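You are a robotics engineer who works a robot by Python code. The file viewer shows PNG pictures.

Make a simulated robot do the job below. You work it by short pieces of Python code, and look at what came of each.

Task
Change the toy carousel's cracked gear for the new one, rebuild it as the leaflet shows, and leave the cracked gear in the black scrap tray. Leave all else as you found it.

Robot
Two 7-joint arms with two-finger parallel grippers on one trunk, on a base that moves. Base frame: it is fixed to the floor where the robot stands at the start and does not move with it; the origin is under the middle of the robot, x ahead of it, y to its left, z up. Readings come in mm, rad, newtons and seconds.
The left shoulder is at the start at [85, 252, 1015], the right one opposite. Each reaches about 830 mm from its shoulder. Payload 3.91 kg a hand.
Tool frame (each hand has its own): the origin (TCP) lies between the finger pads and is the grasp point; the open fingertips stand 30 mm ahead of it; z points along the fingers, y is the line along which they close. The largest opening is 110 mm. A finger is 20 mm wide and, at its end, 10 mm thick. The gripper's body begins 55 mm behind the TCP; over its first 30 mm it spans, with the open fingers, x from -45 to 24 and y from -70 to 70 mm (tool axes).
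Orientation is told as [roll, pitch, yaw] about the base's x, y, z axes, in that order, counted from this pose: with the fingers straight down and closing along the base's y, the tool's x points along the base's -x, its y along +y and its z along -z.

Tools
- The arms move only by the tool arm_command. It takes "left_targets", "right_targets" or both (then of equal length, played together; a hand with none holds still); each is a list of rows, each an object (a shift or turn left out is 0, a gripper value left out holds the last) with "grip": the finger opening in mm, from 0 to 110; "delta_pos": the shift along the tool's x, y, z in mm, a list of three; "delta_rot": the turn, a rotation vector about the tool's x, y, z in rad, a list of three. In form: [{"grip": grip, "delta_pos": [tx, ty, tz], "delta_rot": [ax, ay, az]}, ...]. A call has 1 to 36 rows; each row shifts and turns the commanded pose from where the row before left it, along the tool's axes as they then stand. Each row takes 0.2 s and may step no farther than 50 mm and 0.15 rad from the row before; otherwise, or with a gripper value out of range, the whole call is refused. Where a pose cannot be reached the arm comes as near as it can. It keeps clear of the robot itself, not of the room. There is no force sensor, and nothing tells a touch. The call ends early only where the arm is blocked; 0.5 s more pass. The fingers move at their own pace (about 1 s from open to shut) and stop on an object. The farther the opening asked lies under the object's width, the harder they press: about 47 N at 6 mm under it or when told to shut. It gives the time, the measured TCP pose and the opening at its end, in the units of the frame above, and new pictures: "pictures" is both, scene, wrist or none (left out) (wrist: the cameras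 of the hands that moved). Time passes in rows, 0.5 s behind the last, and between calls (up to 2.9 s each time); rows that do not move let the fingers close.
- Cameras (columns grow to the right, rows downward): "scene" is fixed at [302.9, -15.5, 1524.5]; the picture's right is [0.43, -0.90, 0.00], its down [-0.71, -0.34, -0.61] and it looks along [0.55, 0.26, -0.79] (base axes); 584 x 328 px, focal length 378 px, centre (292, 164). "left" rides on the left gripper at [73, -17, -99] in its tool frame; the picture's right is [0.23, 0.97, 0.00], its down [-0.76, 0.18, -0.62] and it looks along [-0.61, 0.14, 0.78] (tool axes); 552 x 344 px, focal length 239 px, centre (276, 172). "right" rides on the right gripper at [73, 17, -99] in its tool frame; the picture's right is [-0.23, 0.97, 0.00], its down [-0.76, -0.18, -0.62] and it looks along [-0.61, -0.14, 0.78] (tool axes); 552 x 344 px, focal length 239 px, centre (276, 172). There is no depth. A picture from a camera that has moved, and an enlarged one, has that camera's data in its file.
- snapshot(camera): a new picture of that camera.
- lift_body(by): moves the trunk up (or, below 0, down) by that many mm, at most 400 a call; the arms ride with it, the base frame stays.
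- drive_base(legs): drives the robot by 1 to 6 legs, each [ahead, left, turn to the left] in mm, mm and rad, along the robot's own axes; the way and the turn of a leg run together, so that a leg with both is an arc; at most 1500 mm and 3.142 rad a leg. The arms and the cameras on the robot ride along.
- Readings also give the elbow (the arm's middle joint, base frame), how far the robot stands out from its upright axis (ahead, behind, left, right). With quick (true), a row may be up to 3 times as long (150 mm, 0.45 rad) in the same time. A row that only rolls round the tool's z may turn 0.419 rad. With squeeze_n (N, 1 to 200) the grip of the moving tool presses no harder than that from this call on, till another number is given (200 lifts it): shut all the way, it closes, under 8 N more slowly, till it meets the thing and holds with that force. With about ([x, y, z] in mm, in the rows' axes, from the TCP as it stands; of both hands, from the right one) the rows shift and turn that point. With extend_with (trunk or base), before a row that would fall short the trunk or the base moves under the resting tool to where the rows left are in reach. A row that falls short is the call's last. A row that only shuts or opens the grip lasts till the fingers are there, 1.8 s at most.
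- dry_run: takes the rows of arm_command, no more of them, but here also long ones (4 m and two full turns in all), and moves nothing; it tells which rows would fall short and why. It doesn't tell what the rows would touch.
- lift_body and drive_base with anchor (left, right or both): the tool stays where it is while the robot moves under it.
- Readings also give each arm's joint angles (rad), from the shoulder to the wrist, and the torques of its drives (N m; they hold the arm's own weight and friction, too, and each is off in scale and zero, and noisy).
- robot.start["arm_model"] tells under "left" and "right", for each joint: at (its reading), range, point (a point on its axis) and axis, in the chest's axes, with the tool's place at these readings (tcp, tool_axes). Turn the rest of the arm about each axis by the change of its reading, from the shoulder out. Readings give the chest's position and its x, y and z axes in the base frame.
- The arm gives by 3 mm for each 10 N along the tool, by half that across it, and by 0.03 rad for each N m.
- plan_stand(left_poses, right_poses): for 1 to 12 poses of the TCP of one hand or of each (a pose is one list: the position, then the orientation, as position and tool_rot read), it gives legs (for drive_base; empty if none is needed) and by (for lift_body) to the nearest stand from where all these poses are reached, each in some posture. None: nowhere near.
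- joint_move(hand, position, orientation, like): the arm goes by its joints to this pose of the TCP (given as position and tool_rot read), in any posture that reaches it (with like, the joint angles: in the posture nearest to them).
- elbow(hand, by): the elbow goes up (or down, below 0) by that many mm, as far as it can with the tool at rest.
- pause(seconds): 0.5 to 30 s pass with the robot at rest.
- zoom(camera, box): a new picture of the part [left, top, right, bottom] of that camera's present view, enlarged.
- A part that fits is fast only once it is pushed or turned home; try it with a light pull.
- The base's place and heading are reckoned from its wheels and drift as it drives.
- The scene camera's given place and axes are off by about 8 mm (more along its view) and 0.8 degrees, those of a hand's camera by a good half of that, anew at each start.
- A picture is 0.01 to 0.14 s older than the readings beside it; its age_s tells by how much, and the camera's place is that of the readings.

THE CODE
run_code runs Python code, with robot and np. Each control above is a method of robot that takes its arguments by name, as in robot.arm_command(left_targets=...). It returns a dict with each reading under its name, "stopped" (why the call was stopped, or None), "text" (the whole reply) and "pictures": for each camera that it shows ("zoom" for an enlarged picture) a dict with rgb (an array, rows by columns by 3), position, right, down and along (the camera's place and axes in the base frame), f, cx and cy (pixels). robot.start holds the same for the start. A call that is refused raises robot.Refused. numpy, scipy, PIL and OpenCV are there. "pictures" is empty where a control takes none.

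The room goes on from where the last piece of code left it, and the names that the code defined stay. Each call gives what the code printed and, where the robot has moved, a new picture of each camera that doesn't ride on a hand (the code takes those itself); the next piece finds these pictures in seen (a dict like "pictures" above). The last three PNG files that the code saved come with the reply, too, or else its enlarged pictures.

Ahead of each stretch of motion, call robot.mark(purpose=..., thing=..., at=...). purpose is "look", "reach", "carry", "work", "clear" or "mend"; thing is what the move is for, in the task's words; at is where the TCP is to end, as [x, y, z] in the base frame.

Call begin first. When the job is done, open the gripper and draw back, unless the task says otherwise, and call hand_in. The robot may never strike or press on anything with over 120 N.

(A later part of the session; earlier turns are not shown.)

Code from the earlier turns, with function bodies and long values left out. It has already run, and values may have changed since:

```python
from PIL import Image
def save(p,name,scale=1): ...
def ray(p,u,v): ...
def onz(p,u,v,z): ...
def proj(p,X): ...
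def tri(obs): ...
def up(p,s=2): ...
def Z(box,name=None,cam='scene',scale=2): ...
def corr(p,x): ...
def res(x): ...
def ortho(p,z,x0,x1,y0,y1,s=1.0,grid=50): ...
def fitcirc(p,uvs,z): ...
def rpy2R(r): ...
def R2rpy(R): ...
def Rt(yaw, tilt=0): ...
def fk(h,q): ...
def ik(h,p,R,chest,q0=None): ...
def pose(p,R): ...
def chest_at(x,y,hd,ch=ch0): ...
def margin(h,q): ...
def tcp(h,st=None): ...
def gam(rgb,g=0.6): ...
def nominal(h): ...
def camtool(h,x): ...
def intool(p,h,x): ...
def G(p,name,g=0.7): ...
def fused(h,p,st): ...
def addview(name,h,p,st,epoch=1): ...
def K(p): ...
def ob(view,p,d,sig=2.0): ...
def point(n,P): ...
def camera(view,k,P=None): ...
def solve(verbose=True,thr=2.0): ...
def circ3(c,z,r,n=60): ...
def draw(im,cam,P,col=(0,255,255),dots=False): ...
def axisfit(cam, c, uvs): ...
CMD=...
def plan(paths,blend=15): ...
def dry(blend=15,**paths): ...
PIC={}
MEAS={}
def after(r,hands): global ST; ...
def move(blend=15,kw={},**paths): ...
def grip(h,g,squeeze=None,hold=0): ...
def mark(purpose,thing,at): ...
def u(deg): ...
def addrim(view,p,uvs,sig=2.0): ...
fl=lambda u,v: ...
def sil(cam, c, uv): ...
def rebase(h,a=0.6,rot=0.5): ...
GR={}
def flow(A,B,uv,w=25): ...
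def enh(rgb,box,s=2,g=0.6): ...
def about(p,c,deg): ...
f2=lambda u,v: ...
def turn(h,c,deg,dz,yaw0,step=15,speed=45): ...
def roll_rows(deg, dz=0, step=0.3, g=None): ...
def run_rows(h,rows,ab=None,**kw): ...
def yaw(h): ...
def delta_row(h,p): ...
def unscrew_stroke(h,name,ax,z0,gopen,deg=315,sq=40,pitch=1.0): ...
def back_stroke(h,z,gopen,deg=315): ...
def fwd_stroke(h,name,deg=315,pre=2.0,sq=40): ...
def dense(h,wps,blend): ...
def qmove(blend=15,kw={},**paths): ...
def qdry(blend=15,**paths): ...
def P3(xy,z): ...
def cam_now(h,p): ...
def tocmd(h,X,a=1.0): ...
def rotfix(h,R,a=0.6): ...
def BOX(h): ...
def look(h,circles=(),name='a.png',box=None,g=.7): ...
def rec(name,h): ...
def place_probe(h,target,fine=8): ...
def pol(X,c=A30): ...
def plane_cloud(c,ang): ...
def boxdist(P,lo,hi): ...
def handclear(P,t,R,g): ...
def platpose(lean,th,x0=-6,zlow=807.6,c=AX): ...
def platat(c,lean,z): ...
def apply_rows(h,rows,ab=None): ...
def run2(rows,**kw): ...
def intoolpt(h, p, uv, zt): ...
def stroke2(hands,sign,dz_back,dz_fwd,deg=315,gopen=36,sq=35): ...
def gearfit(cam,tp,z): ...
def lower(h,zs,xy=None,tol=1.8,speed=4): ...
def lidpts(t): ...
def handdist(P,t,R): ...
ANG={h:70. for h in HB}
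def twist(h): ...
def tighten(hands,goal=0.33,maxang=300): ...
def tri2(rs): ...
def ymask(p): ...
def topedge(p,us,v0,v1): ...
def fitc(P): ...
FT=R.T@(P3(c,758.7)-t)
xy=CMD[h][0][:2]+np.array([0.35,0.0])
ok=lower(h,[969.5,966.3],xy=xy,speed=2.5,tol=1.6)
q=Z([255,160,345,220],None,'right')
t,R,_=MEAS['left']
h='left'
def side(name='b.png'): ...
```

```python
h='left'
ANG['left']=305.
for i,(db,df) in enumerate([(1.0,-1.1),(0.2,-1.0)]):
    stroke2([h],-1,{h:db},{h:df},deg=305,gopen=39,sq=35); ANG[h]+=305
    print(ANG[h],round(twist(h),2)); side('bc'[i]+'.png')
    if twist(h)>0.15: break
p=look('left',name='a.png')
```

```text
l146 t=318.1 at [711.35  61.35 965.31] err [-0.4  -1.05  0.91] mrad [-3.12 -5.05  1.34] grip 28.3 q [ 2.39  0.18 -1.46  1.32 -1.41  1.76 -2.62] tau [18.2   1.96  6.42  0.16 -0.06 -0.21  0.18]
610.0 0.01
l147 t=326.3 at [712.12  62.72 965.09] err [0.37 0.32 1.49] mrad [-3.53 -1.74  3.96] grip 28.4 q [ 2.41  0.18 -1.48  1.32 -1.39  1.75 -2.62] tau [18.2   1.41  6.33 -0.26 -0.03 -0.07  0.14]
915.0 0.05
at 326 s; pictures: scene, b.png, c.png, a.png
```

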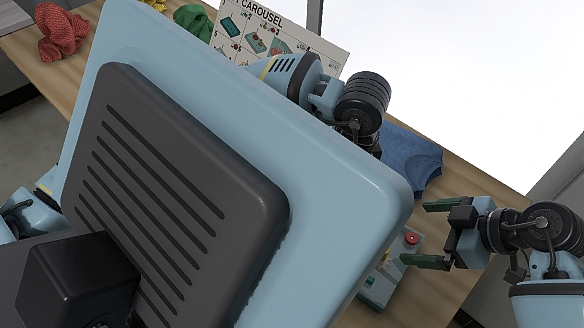

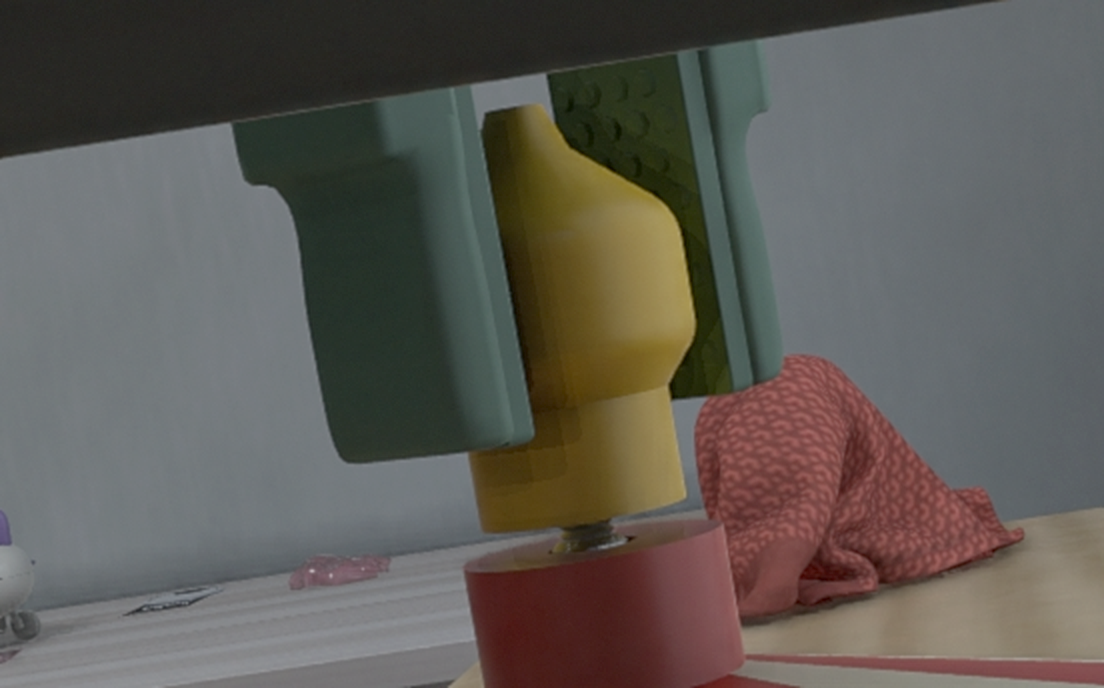

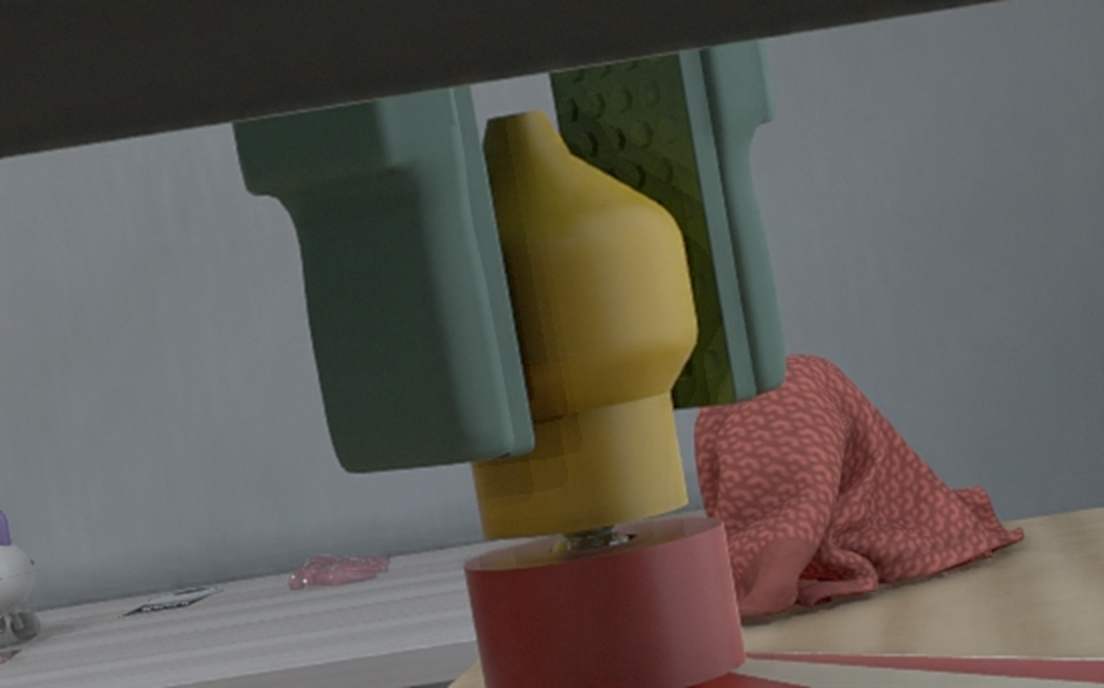

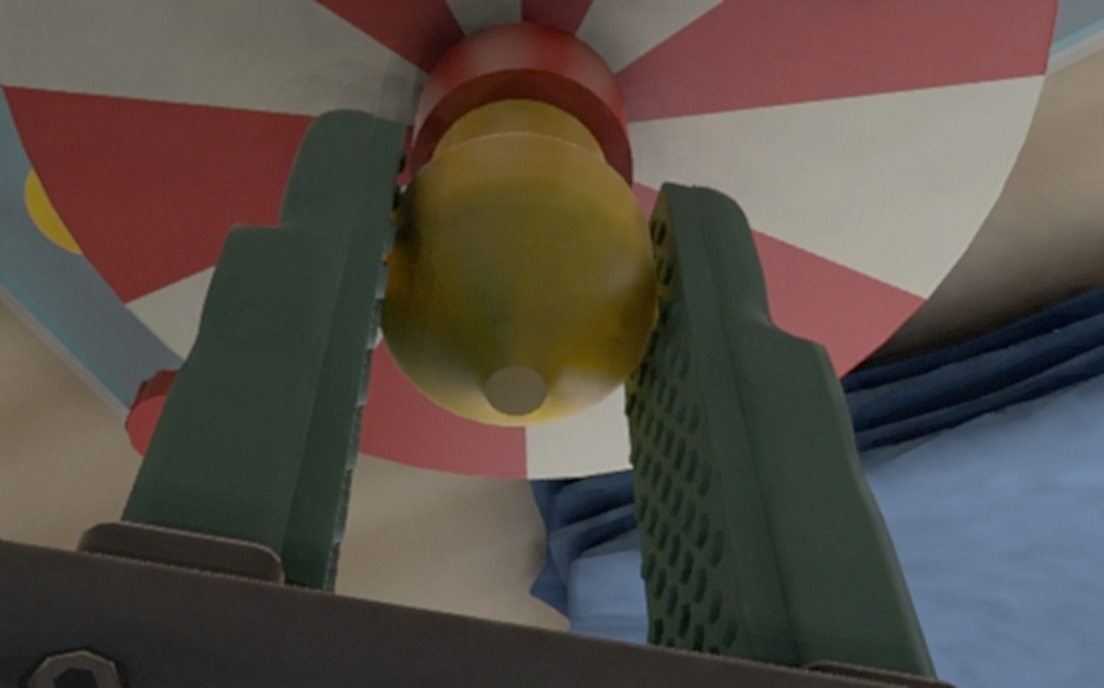

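```python
h='left'
stroke2([h],-1,{h:0.2},{h:-1.0},deg=305,gopen=39,sq=35); ANG[h]+=305
print(ANG[h],round(twist(h),2)); side('b.png')
p=look('left',name='a.png'); G(GR['fin']['z'],'c.png')
```

```text
l148 t=334.4 at [711.15  62.28 962.94] err [-0.6  -0.12  0.14] mrad [-1.41 -0.83  3.07] grip 28.3 q [ 2.4   0.18 -1.46  1.32 -1.4   1.76 -2.62] tau [19.27  1.45  7.09 -0.36 -0.04 -0.13  0.19]
1220.0 0.0
at 334 s; pictures: scene, b.png, a.png, c.png
```

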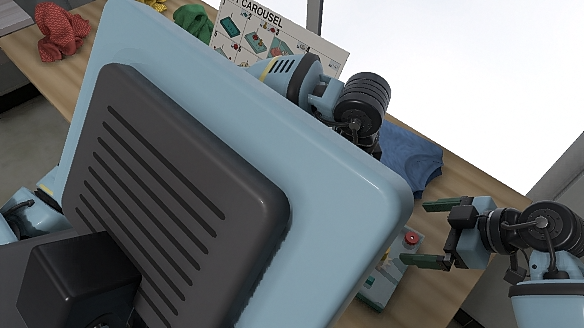

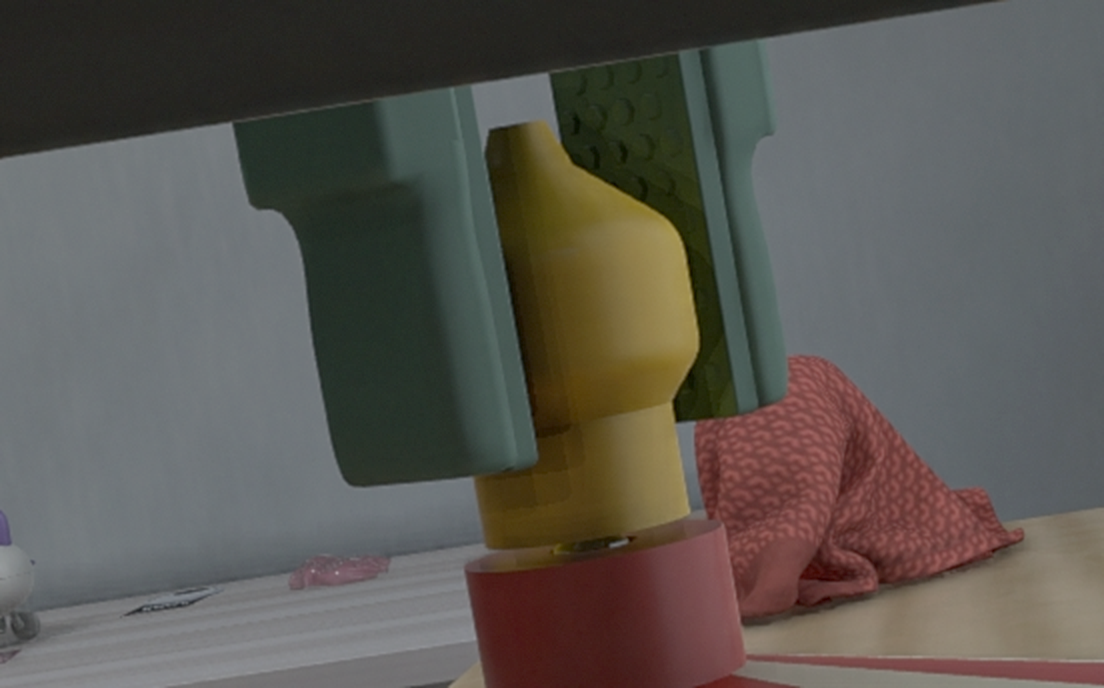

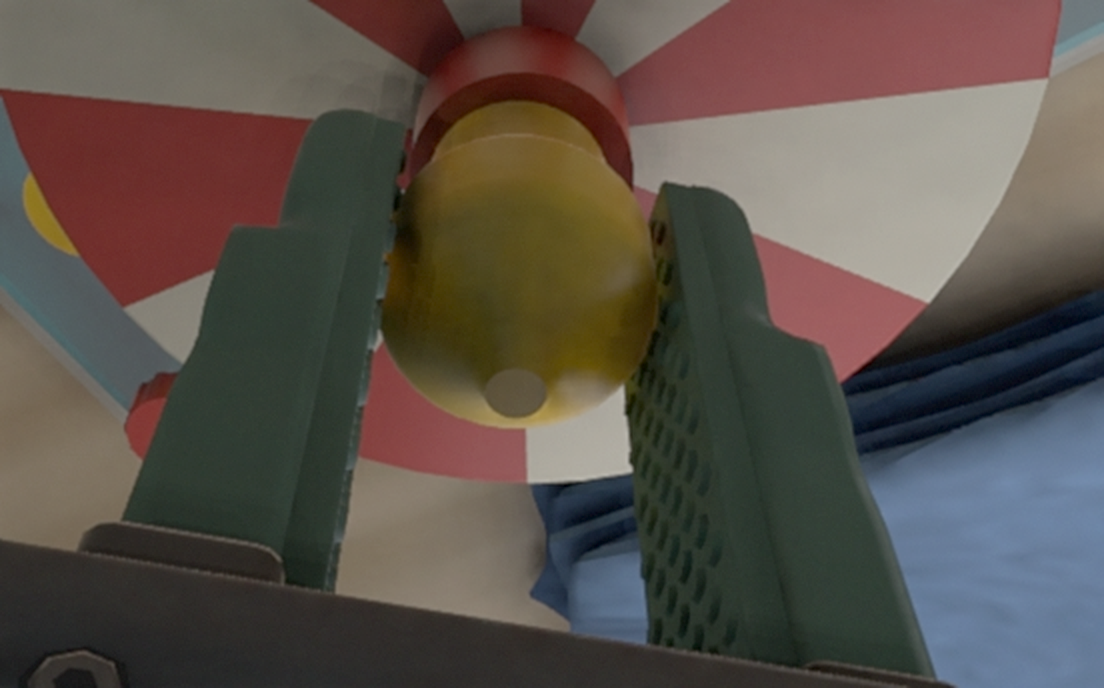

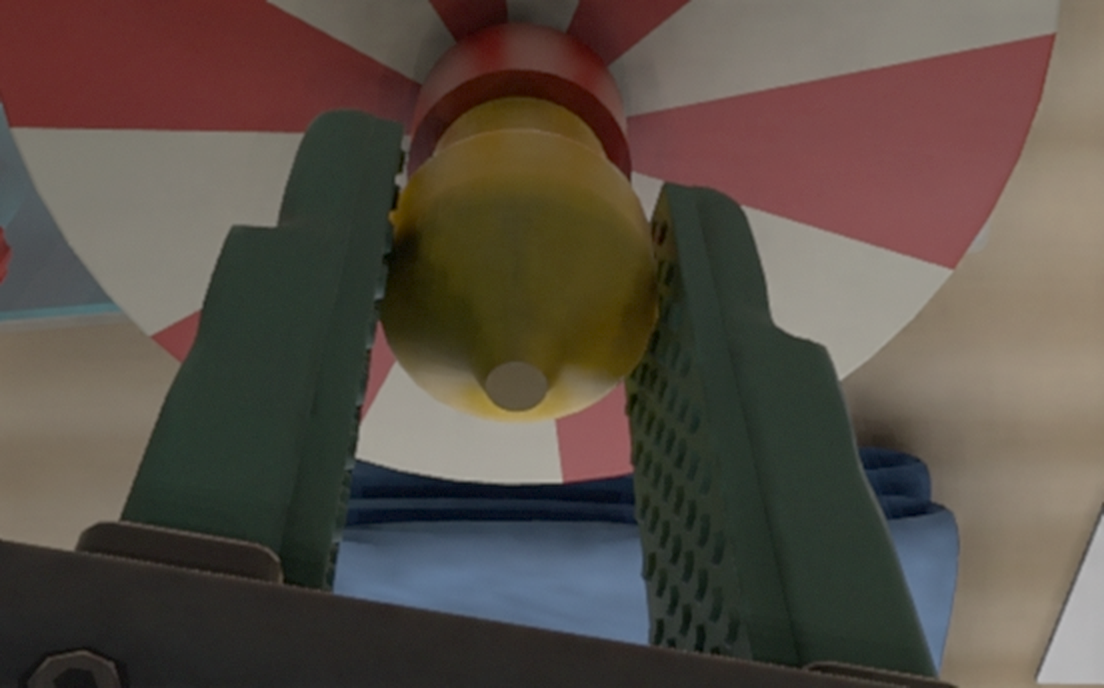

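```python
h='left'
run2({h:[dict(grip=39.)]+roll_rows(305,0.0,step=0.41)+[dict(grip=0.)]+roll_rows(-72,-0.3,step=0.3)},squeeze_n=35)
ANG[h]=72.; print(round(twist(h),2))
tighten([h],goal=0.33,maxang=296)
side('b.png'); p=look('left',name='a.png')
```

```text
l149 t=340.4 at [710.16  61.82 961.85] err [-1.59 -0.58 -0.65] mrad [-3.41  0.8   2.41] grip 28.4 q [ 2.61  0.17 -1.79  1.33 -1.13  1.54  1.38] tau [20.55  3.52  7.53 -2.93 -0.65 -0.73  0.15]
0.04
l150 t=341.3 at [710.2   62.81 961.82] err [-1.55  0.41 -0.61] mrad [-1.23  2.11 -1.31] grip 28.4 q [ 2.57  0.18 -1.74  1.33 -1.17  1.58  0.97] tau [20.63  2.34  7.57 -2.82 -0.59 -0.65  0.17]
    {'left': (96.0, 0.02)}
l151 t=342.2 at [710.94  63.09 962.51] err [-0.81  0.69  0.14] mrad [3.   5.14 2.28] grip 28.4 q [ 2.54  0.18 -1.69  1.32 -1.21  1.61  0.57] tau [20.43  2.36  7.63 -2.4  -0.62 -0.58  0.16]
    {'left': (120.0, 0.03)}
l152 t=343.1 at [710.24  62.32 962.46] err [-1.51 -0.08  0.16] mrad [-1.23  2.33  4.78] grip 28.4 q [ 2.51  0.19 -1.64  1.33 -1.25  1.64  0.16] tau [20.59  3.14  7.92 -2.04 -0.66 -0.73  0.14]
    {'left': (144.0, 0.05)}
l153 t=344.0 at [712.07  62.62 962.44] err [0.32 0.22 0.21] mrad [ 3.09  1.91 -0.28] grip 28.4 q [ 2.49  0.18 -1.62  1.32 -1.28  1.66 -0.26] tau [20.77  2.3   8.05 -2.21 -0.65 -0.62  0.17]
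    {'left': (168.0, 0.02)}
l154 t=344.9 at [712.12  63.21 962.09] err [ 0.37  0.81 -0.08] mrad [4.83 0.15 4.77] grip 28.4 q [ 2.46  0.18 -1.58  1.32 -1.31  1.68 -0.66] tau [20.79  1.93  8.5  -1.   -0.24 -0.86  0.16]
    {'left': (192.0, 0.03)}
l155 t=345.8 at [712.17  62.62 962.  ] err [ 0.42  0.22 -0.1 ] mrad [ 2.39 -2.33 11.96] grip 28.4 q [ 2.44  0.19 -1.54  1.33 -1.34  1.71 -1.06] tau [20.59  1.5   8.24 -0.27  0.01 -0.54 -0.11]
    {'left': (216.0, 0.3)}
l156 t=347.3 at [711.55  62.33 961.67] err [-0.2  -0.07 -0.4 ] mrad [ 1.42 -3.51 10.22] grip 28.4 q [ 2.43  0.18 -1.53  1.33 -1.35  1.71 -1.24] tau [22.62  2.2   8.48 -0.95 -0.24 -0.19 -0.03]
    {'left': (226.0, 0.22)}
l157 t=348.3 at [712.33  62.33 962.5 ] err [ 0.58 -0.07  0.45] mrad [ 2.05 -1.99 15.96] grip 28.4 q [ 2.42  0.18 -1.52  1.32 -1.36  1.72 -1.41] tau [20.78  2.23  8.08 -0.58 -0.24 -0.21 -0.28]
    {'left': (236.0, 0.47)}
at 348 s; pictures: scene, b.png, a.png
```

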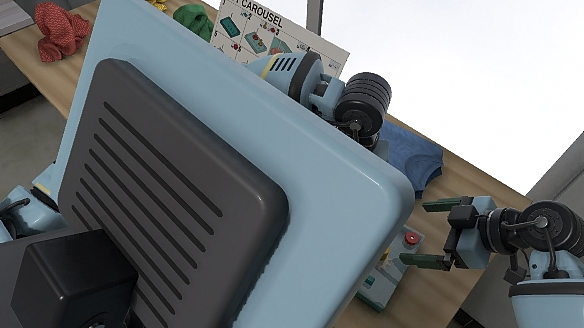

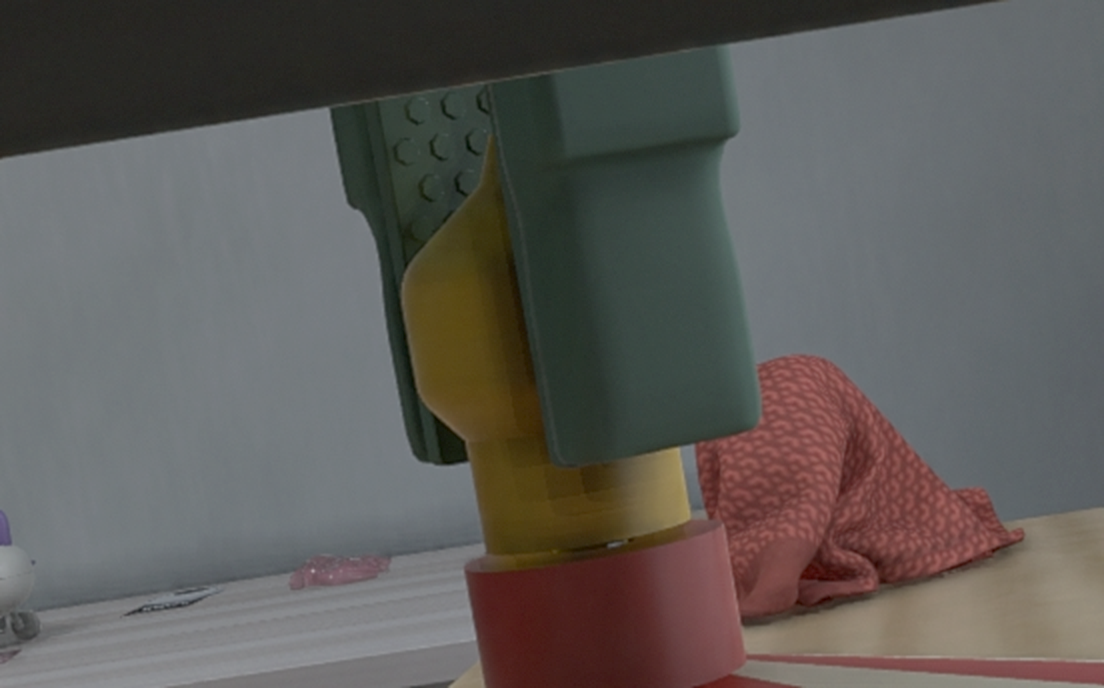

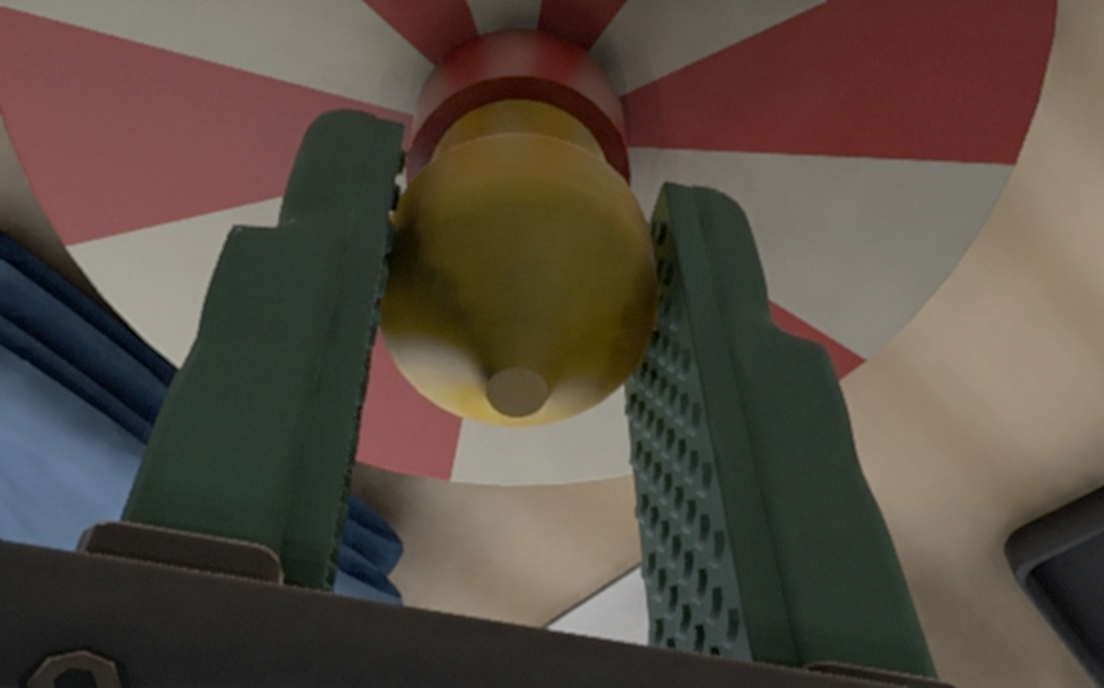

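```python
h='left'
pz=CMD[h][0].copy(); RL=CMD[h][1].copy()
endL=np.array([615,170,1040.]); endR=np.array([660,-170,1000.])
pl=[(P3(pz[:2],1008),RL,60,24),(endL,Rt(0,0),60,36)]
prr=[(endR,CMD['right'][1].copy(),110,20)]
dry(left=pl,right=prr)
mark('clear','finial',endL)
grip(h,44)
side('c.png')
move(left=pl,right=prr,blend=12)
G(up(PIC['left'],2),'a.png'); q=Z([130,0,430,225],None,'right'); Image.fromarray(gam(q['rgb'],.7)[::-1,::-1]).save('b.png')
```

```text
8 rows: every row is in reach
l158 t=349.5 at [712.42  62.64 962.89] err [0.67 0.24 0.84] mrad [ 1.89 -2.69  4.08] grip 44.1 q [ 2.42  0.18 -1.52  1.32 -1.36  1.72 -1.42] tau [19.2   2.77  6.68 -0.3  -0.18 -0.26  0.23]
l159 t=351.7 at [ 613.49  169.71 1041.33] err [-1.51 -0.29  1.33] mrad [-0.59  0.92  4.48] grip 60.2 q [ 2.57  0.47 -1.36  1.84 -1.12  1.83 -1.36] tau [16.08  0.7   6.47 -1.84 -0.18 -0.21  0.22]
r159 t=351.7 at [ 659.86 -171.32 1000.21] err [-0.14 -1.32  0.21] mrad [ 0.59 -2.1   6.65] grip 109.9 q [ 2.19  0.78 -1.22  1.31 -0.91  1.63  2.01] tau [18.53 -1.77  6.56  0.08  0.48 -0.3   0.1 ]
at 352 s; pictures: scene, c.png, a.png, b.png
```

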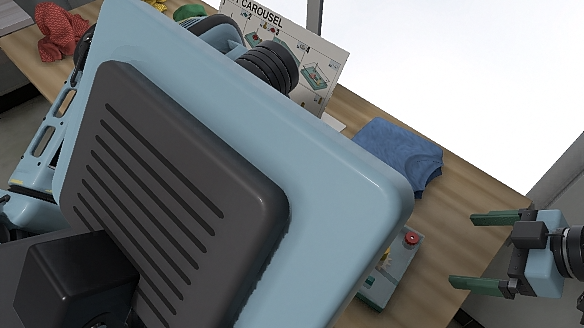

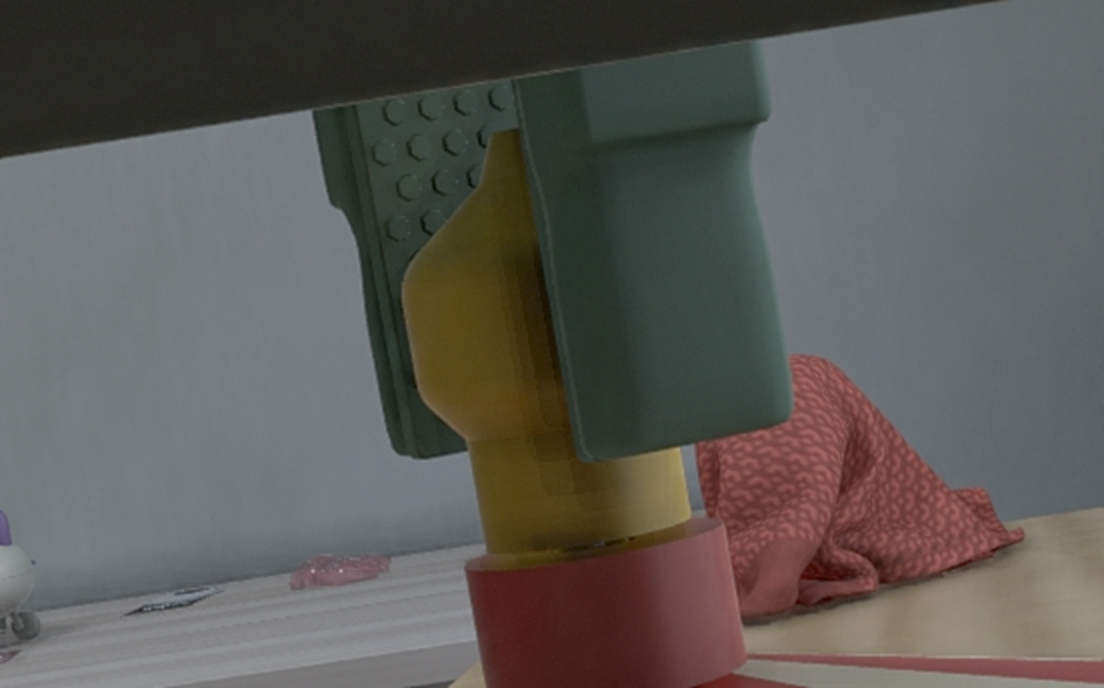

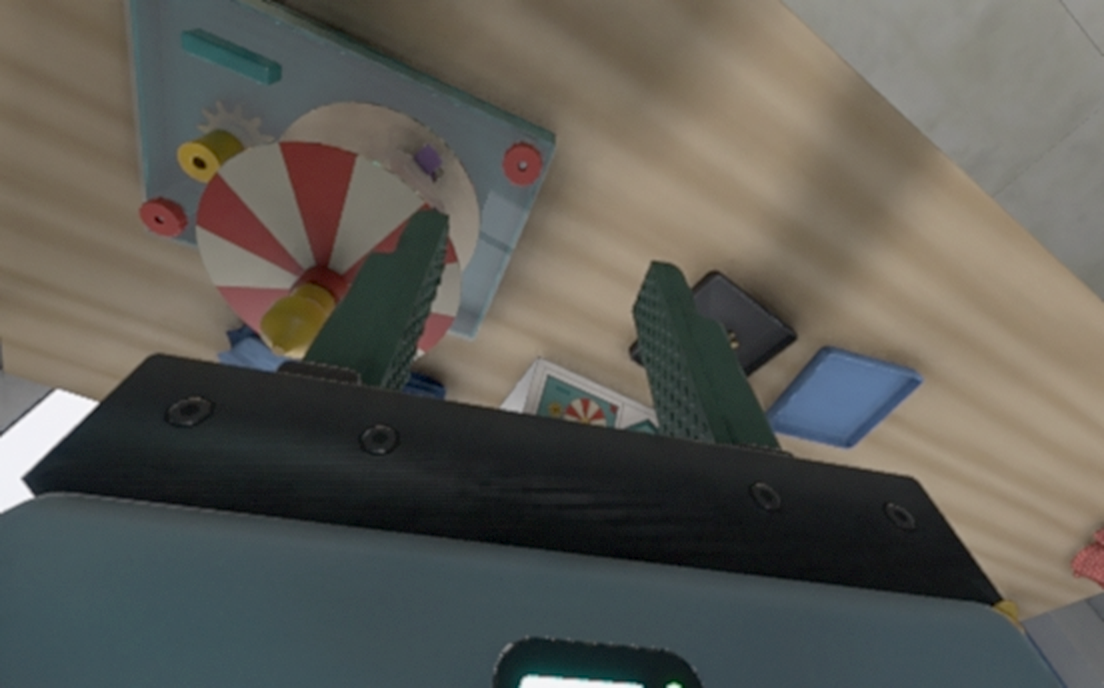

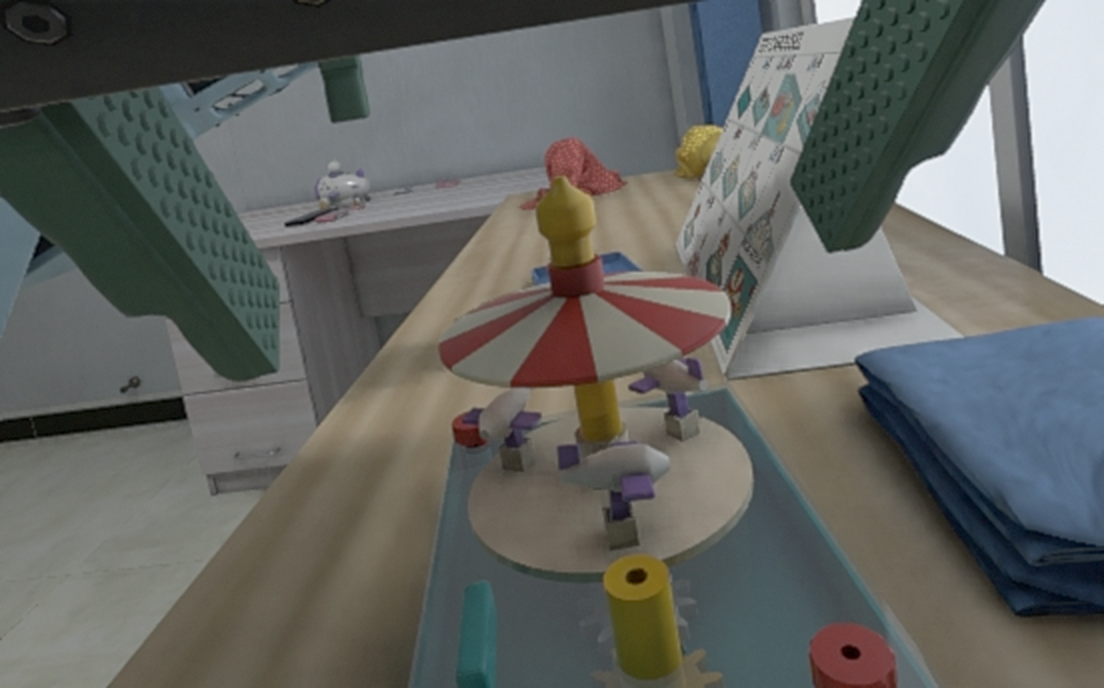

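```python
import os
print([f for f in os.listdir('.') if f.endswith('.png')], os.getcwd())
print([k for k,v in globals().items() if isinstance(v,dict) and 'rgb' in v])
q=Z([235,40,355,150],None,'right'); Image.fromarray(gam(q['rgb'],.7)[::-1,::-1]).save('b.png')
p=Z([300,120,420,200],None,'left'); G(p,'a.png',.6)
p=Z([50,0,300,180],None,'left'); G(p,'c.png',.6)
```

```text
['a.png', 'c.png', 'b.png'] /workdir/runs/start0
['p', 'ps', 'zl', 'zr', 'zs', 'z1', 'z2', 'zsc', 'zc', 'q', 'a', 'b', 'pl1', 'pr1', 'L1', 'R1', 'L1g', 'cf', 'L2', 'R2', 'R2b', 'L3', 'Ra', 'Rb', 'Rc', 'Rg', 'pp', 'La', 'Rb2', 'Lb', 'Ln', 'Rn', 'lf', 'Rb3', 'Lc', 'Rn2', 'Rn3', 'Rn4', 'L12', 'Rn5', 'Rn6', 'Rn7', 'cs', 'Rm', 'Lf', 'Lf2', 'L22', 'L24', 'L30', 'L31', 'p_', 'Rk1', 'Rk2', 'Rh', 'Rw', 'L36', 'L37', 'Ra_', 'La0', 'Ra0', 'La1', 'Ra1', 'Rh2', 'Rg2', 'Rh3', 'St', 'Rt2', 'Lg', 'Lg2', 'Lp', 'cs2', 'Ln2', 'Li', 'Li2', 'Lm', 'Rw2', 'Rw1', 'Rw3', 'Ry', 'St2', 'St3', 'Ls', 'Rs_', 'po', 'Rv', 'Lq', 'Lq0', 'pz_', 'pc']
at 352 s; pictures: b.png, a.png, c.png
```

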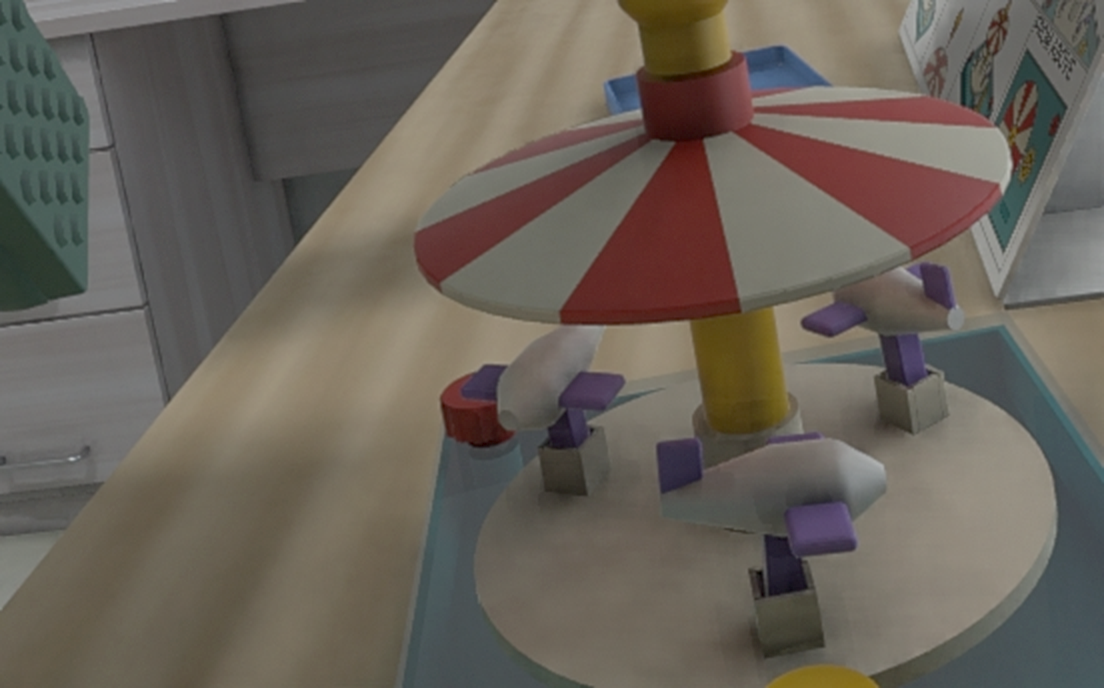

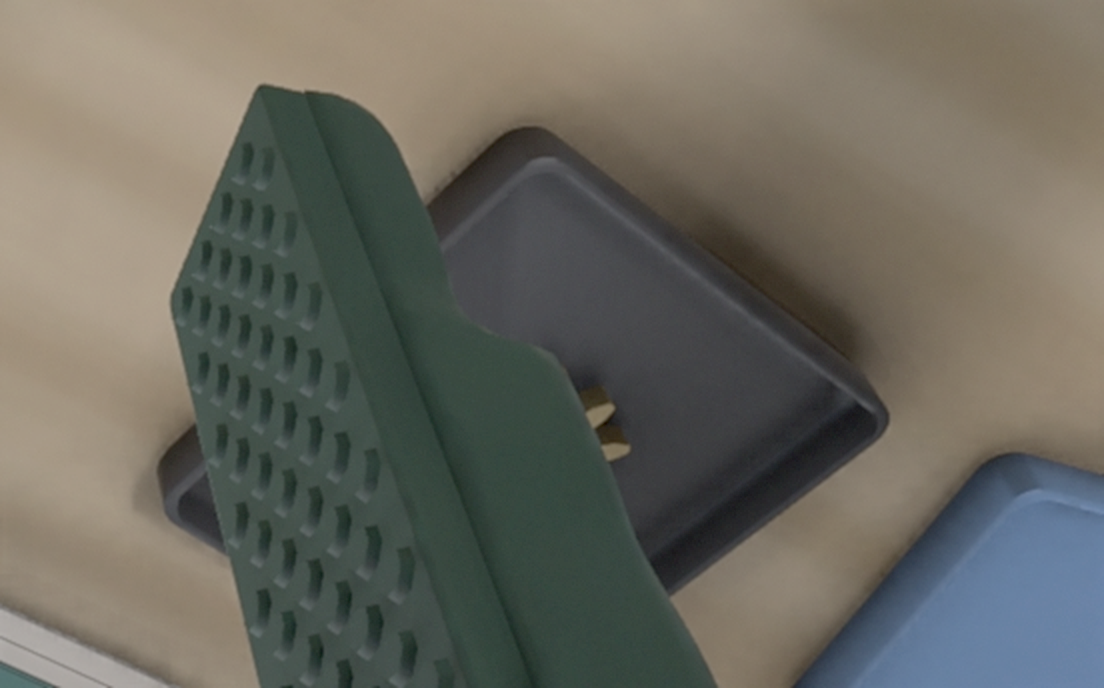

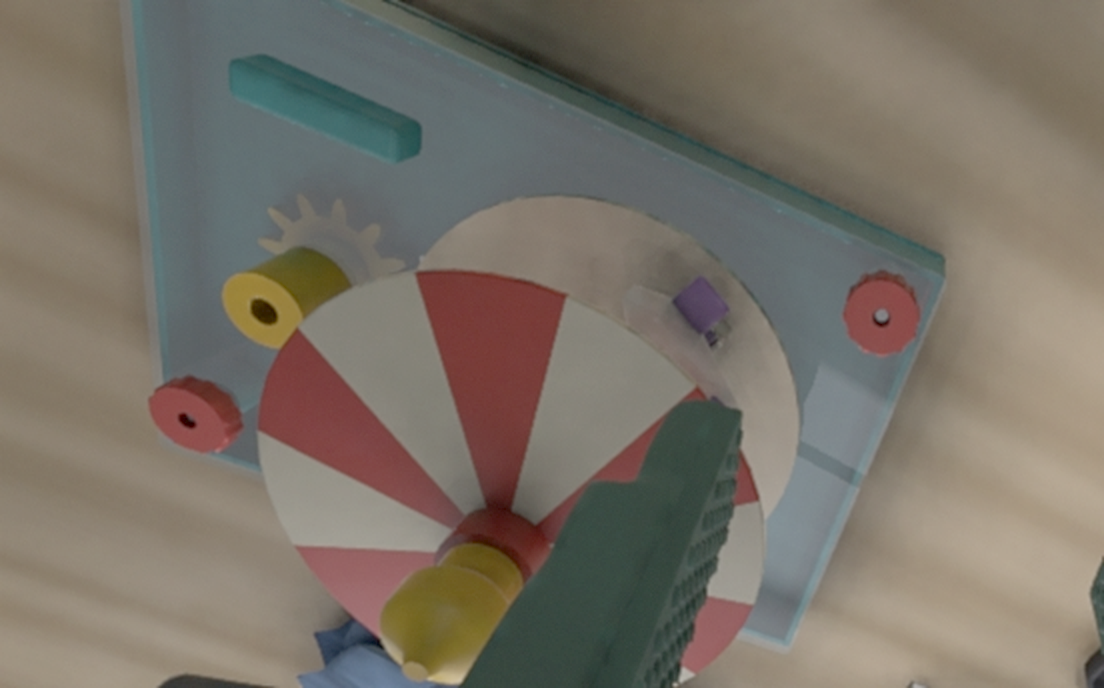

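```python
names=['zl','zr','zs','z1','z2','zsc','zc','lf','Lf','Lf2','cf','cs']
ims=[np.array(Image.fromarray(globals()[n]['rgb']).resize((400,240))) for n in names]
Image.fromarray(np.vstack([np.hstack(ims[i:i+3]) for i in range(0,12,3)])).save('a.png')
```

```text
at 352 s; pictures: a.png
```

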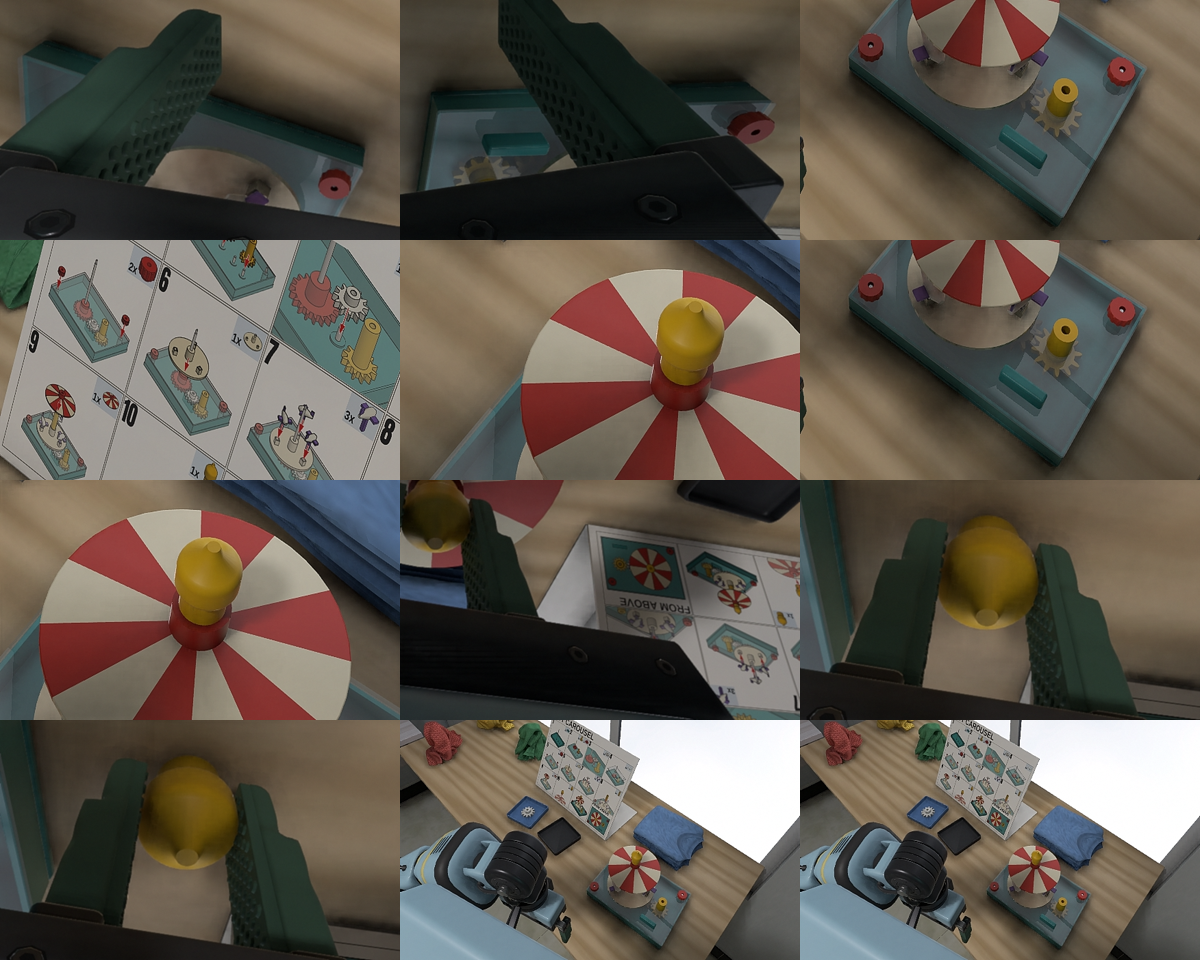

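Request:
hand_in()

```text
Handed in.
```

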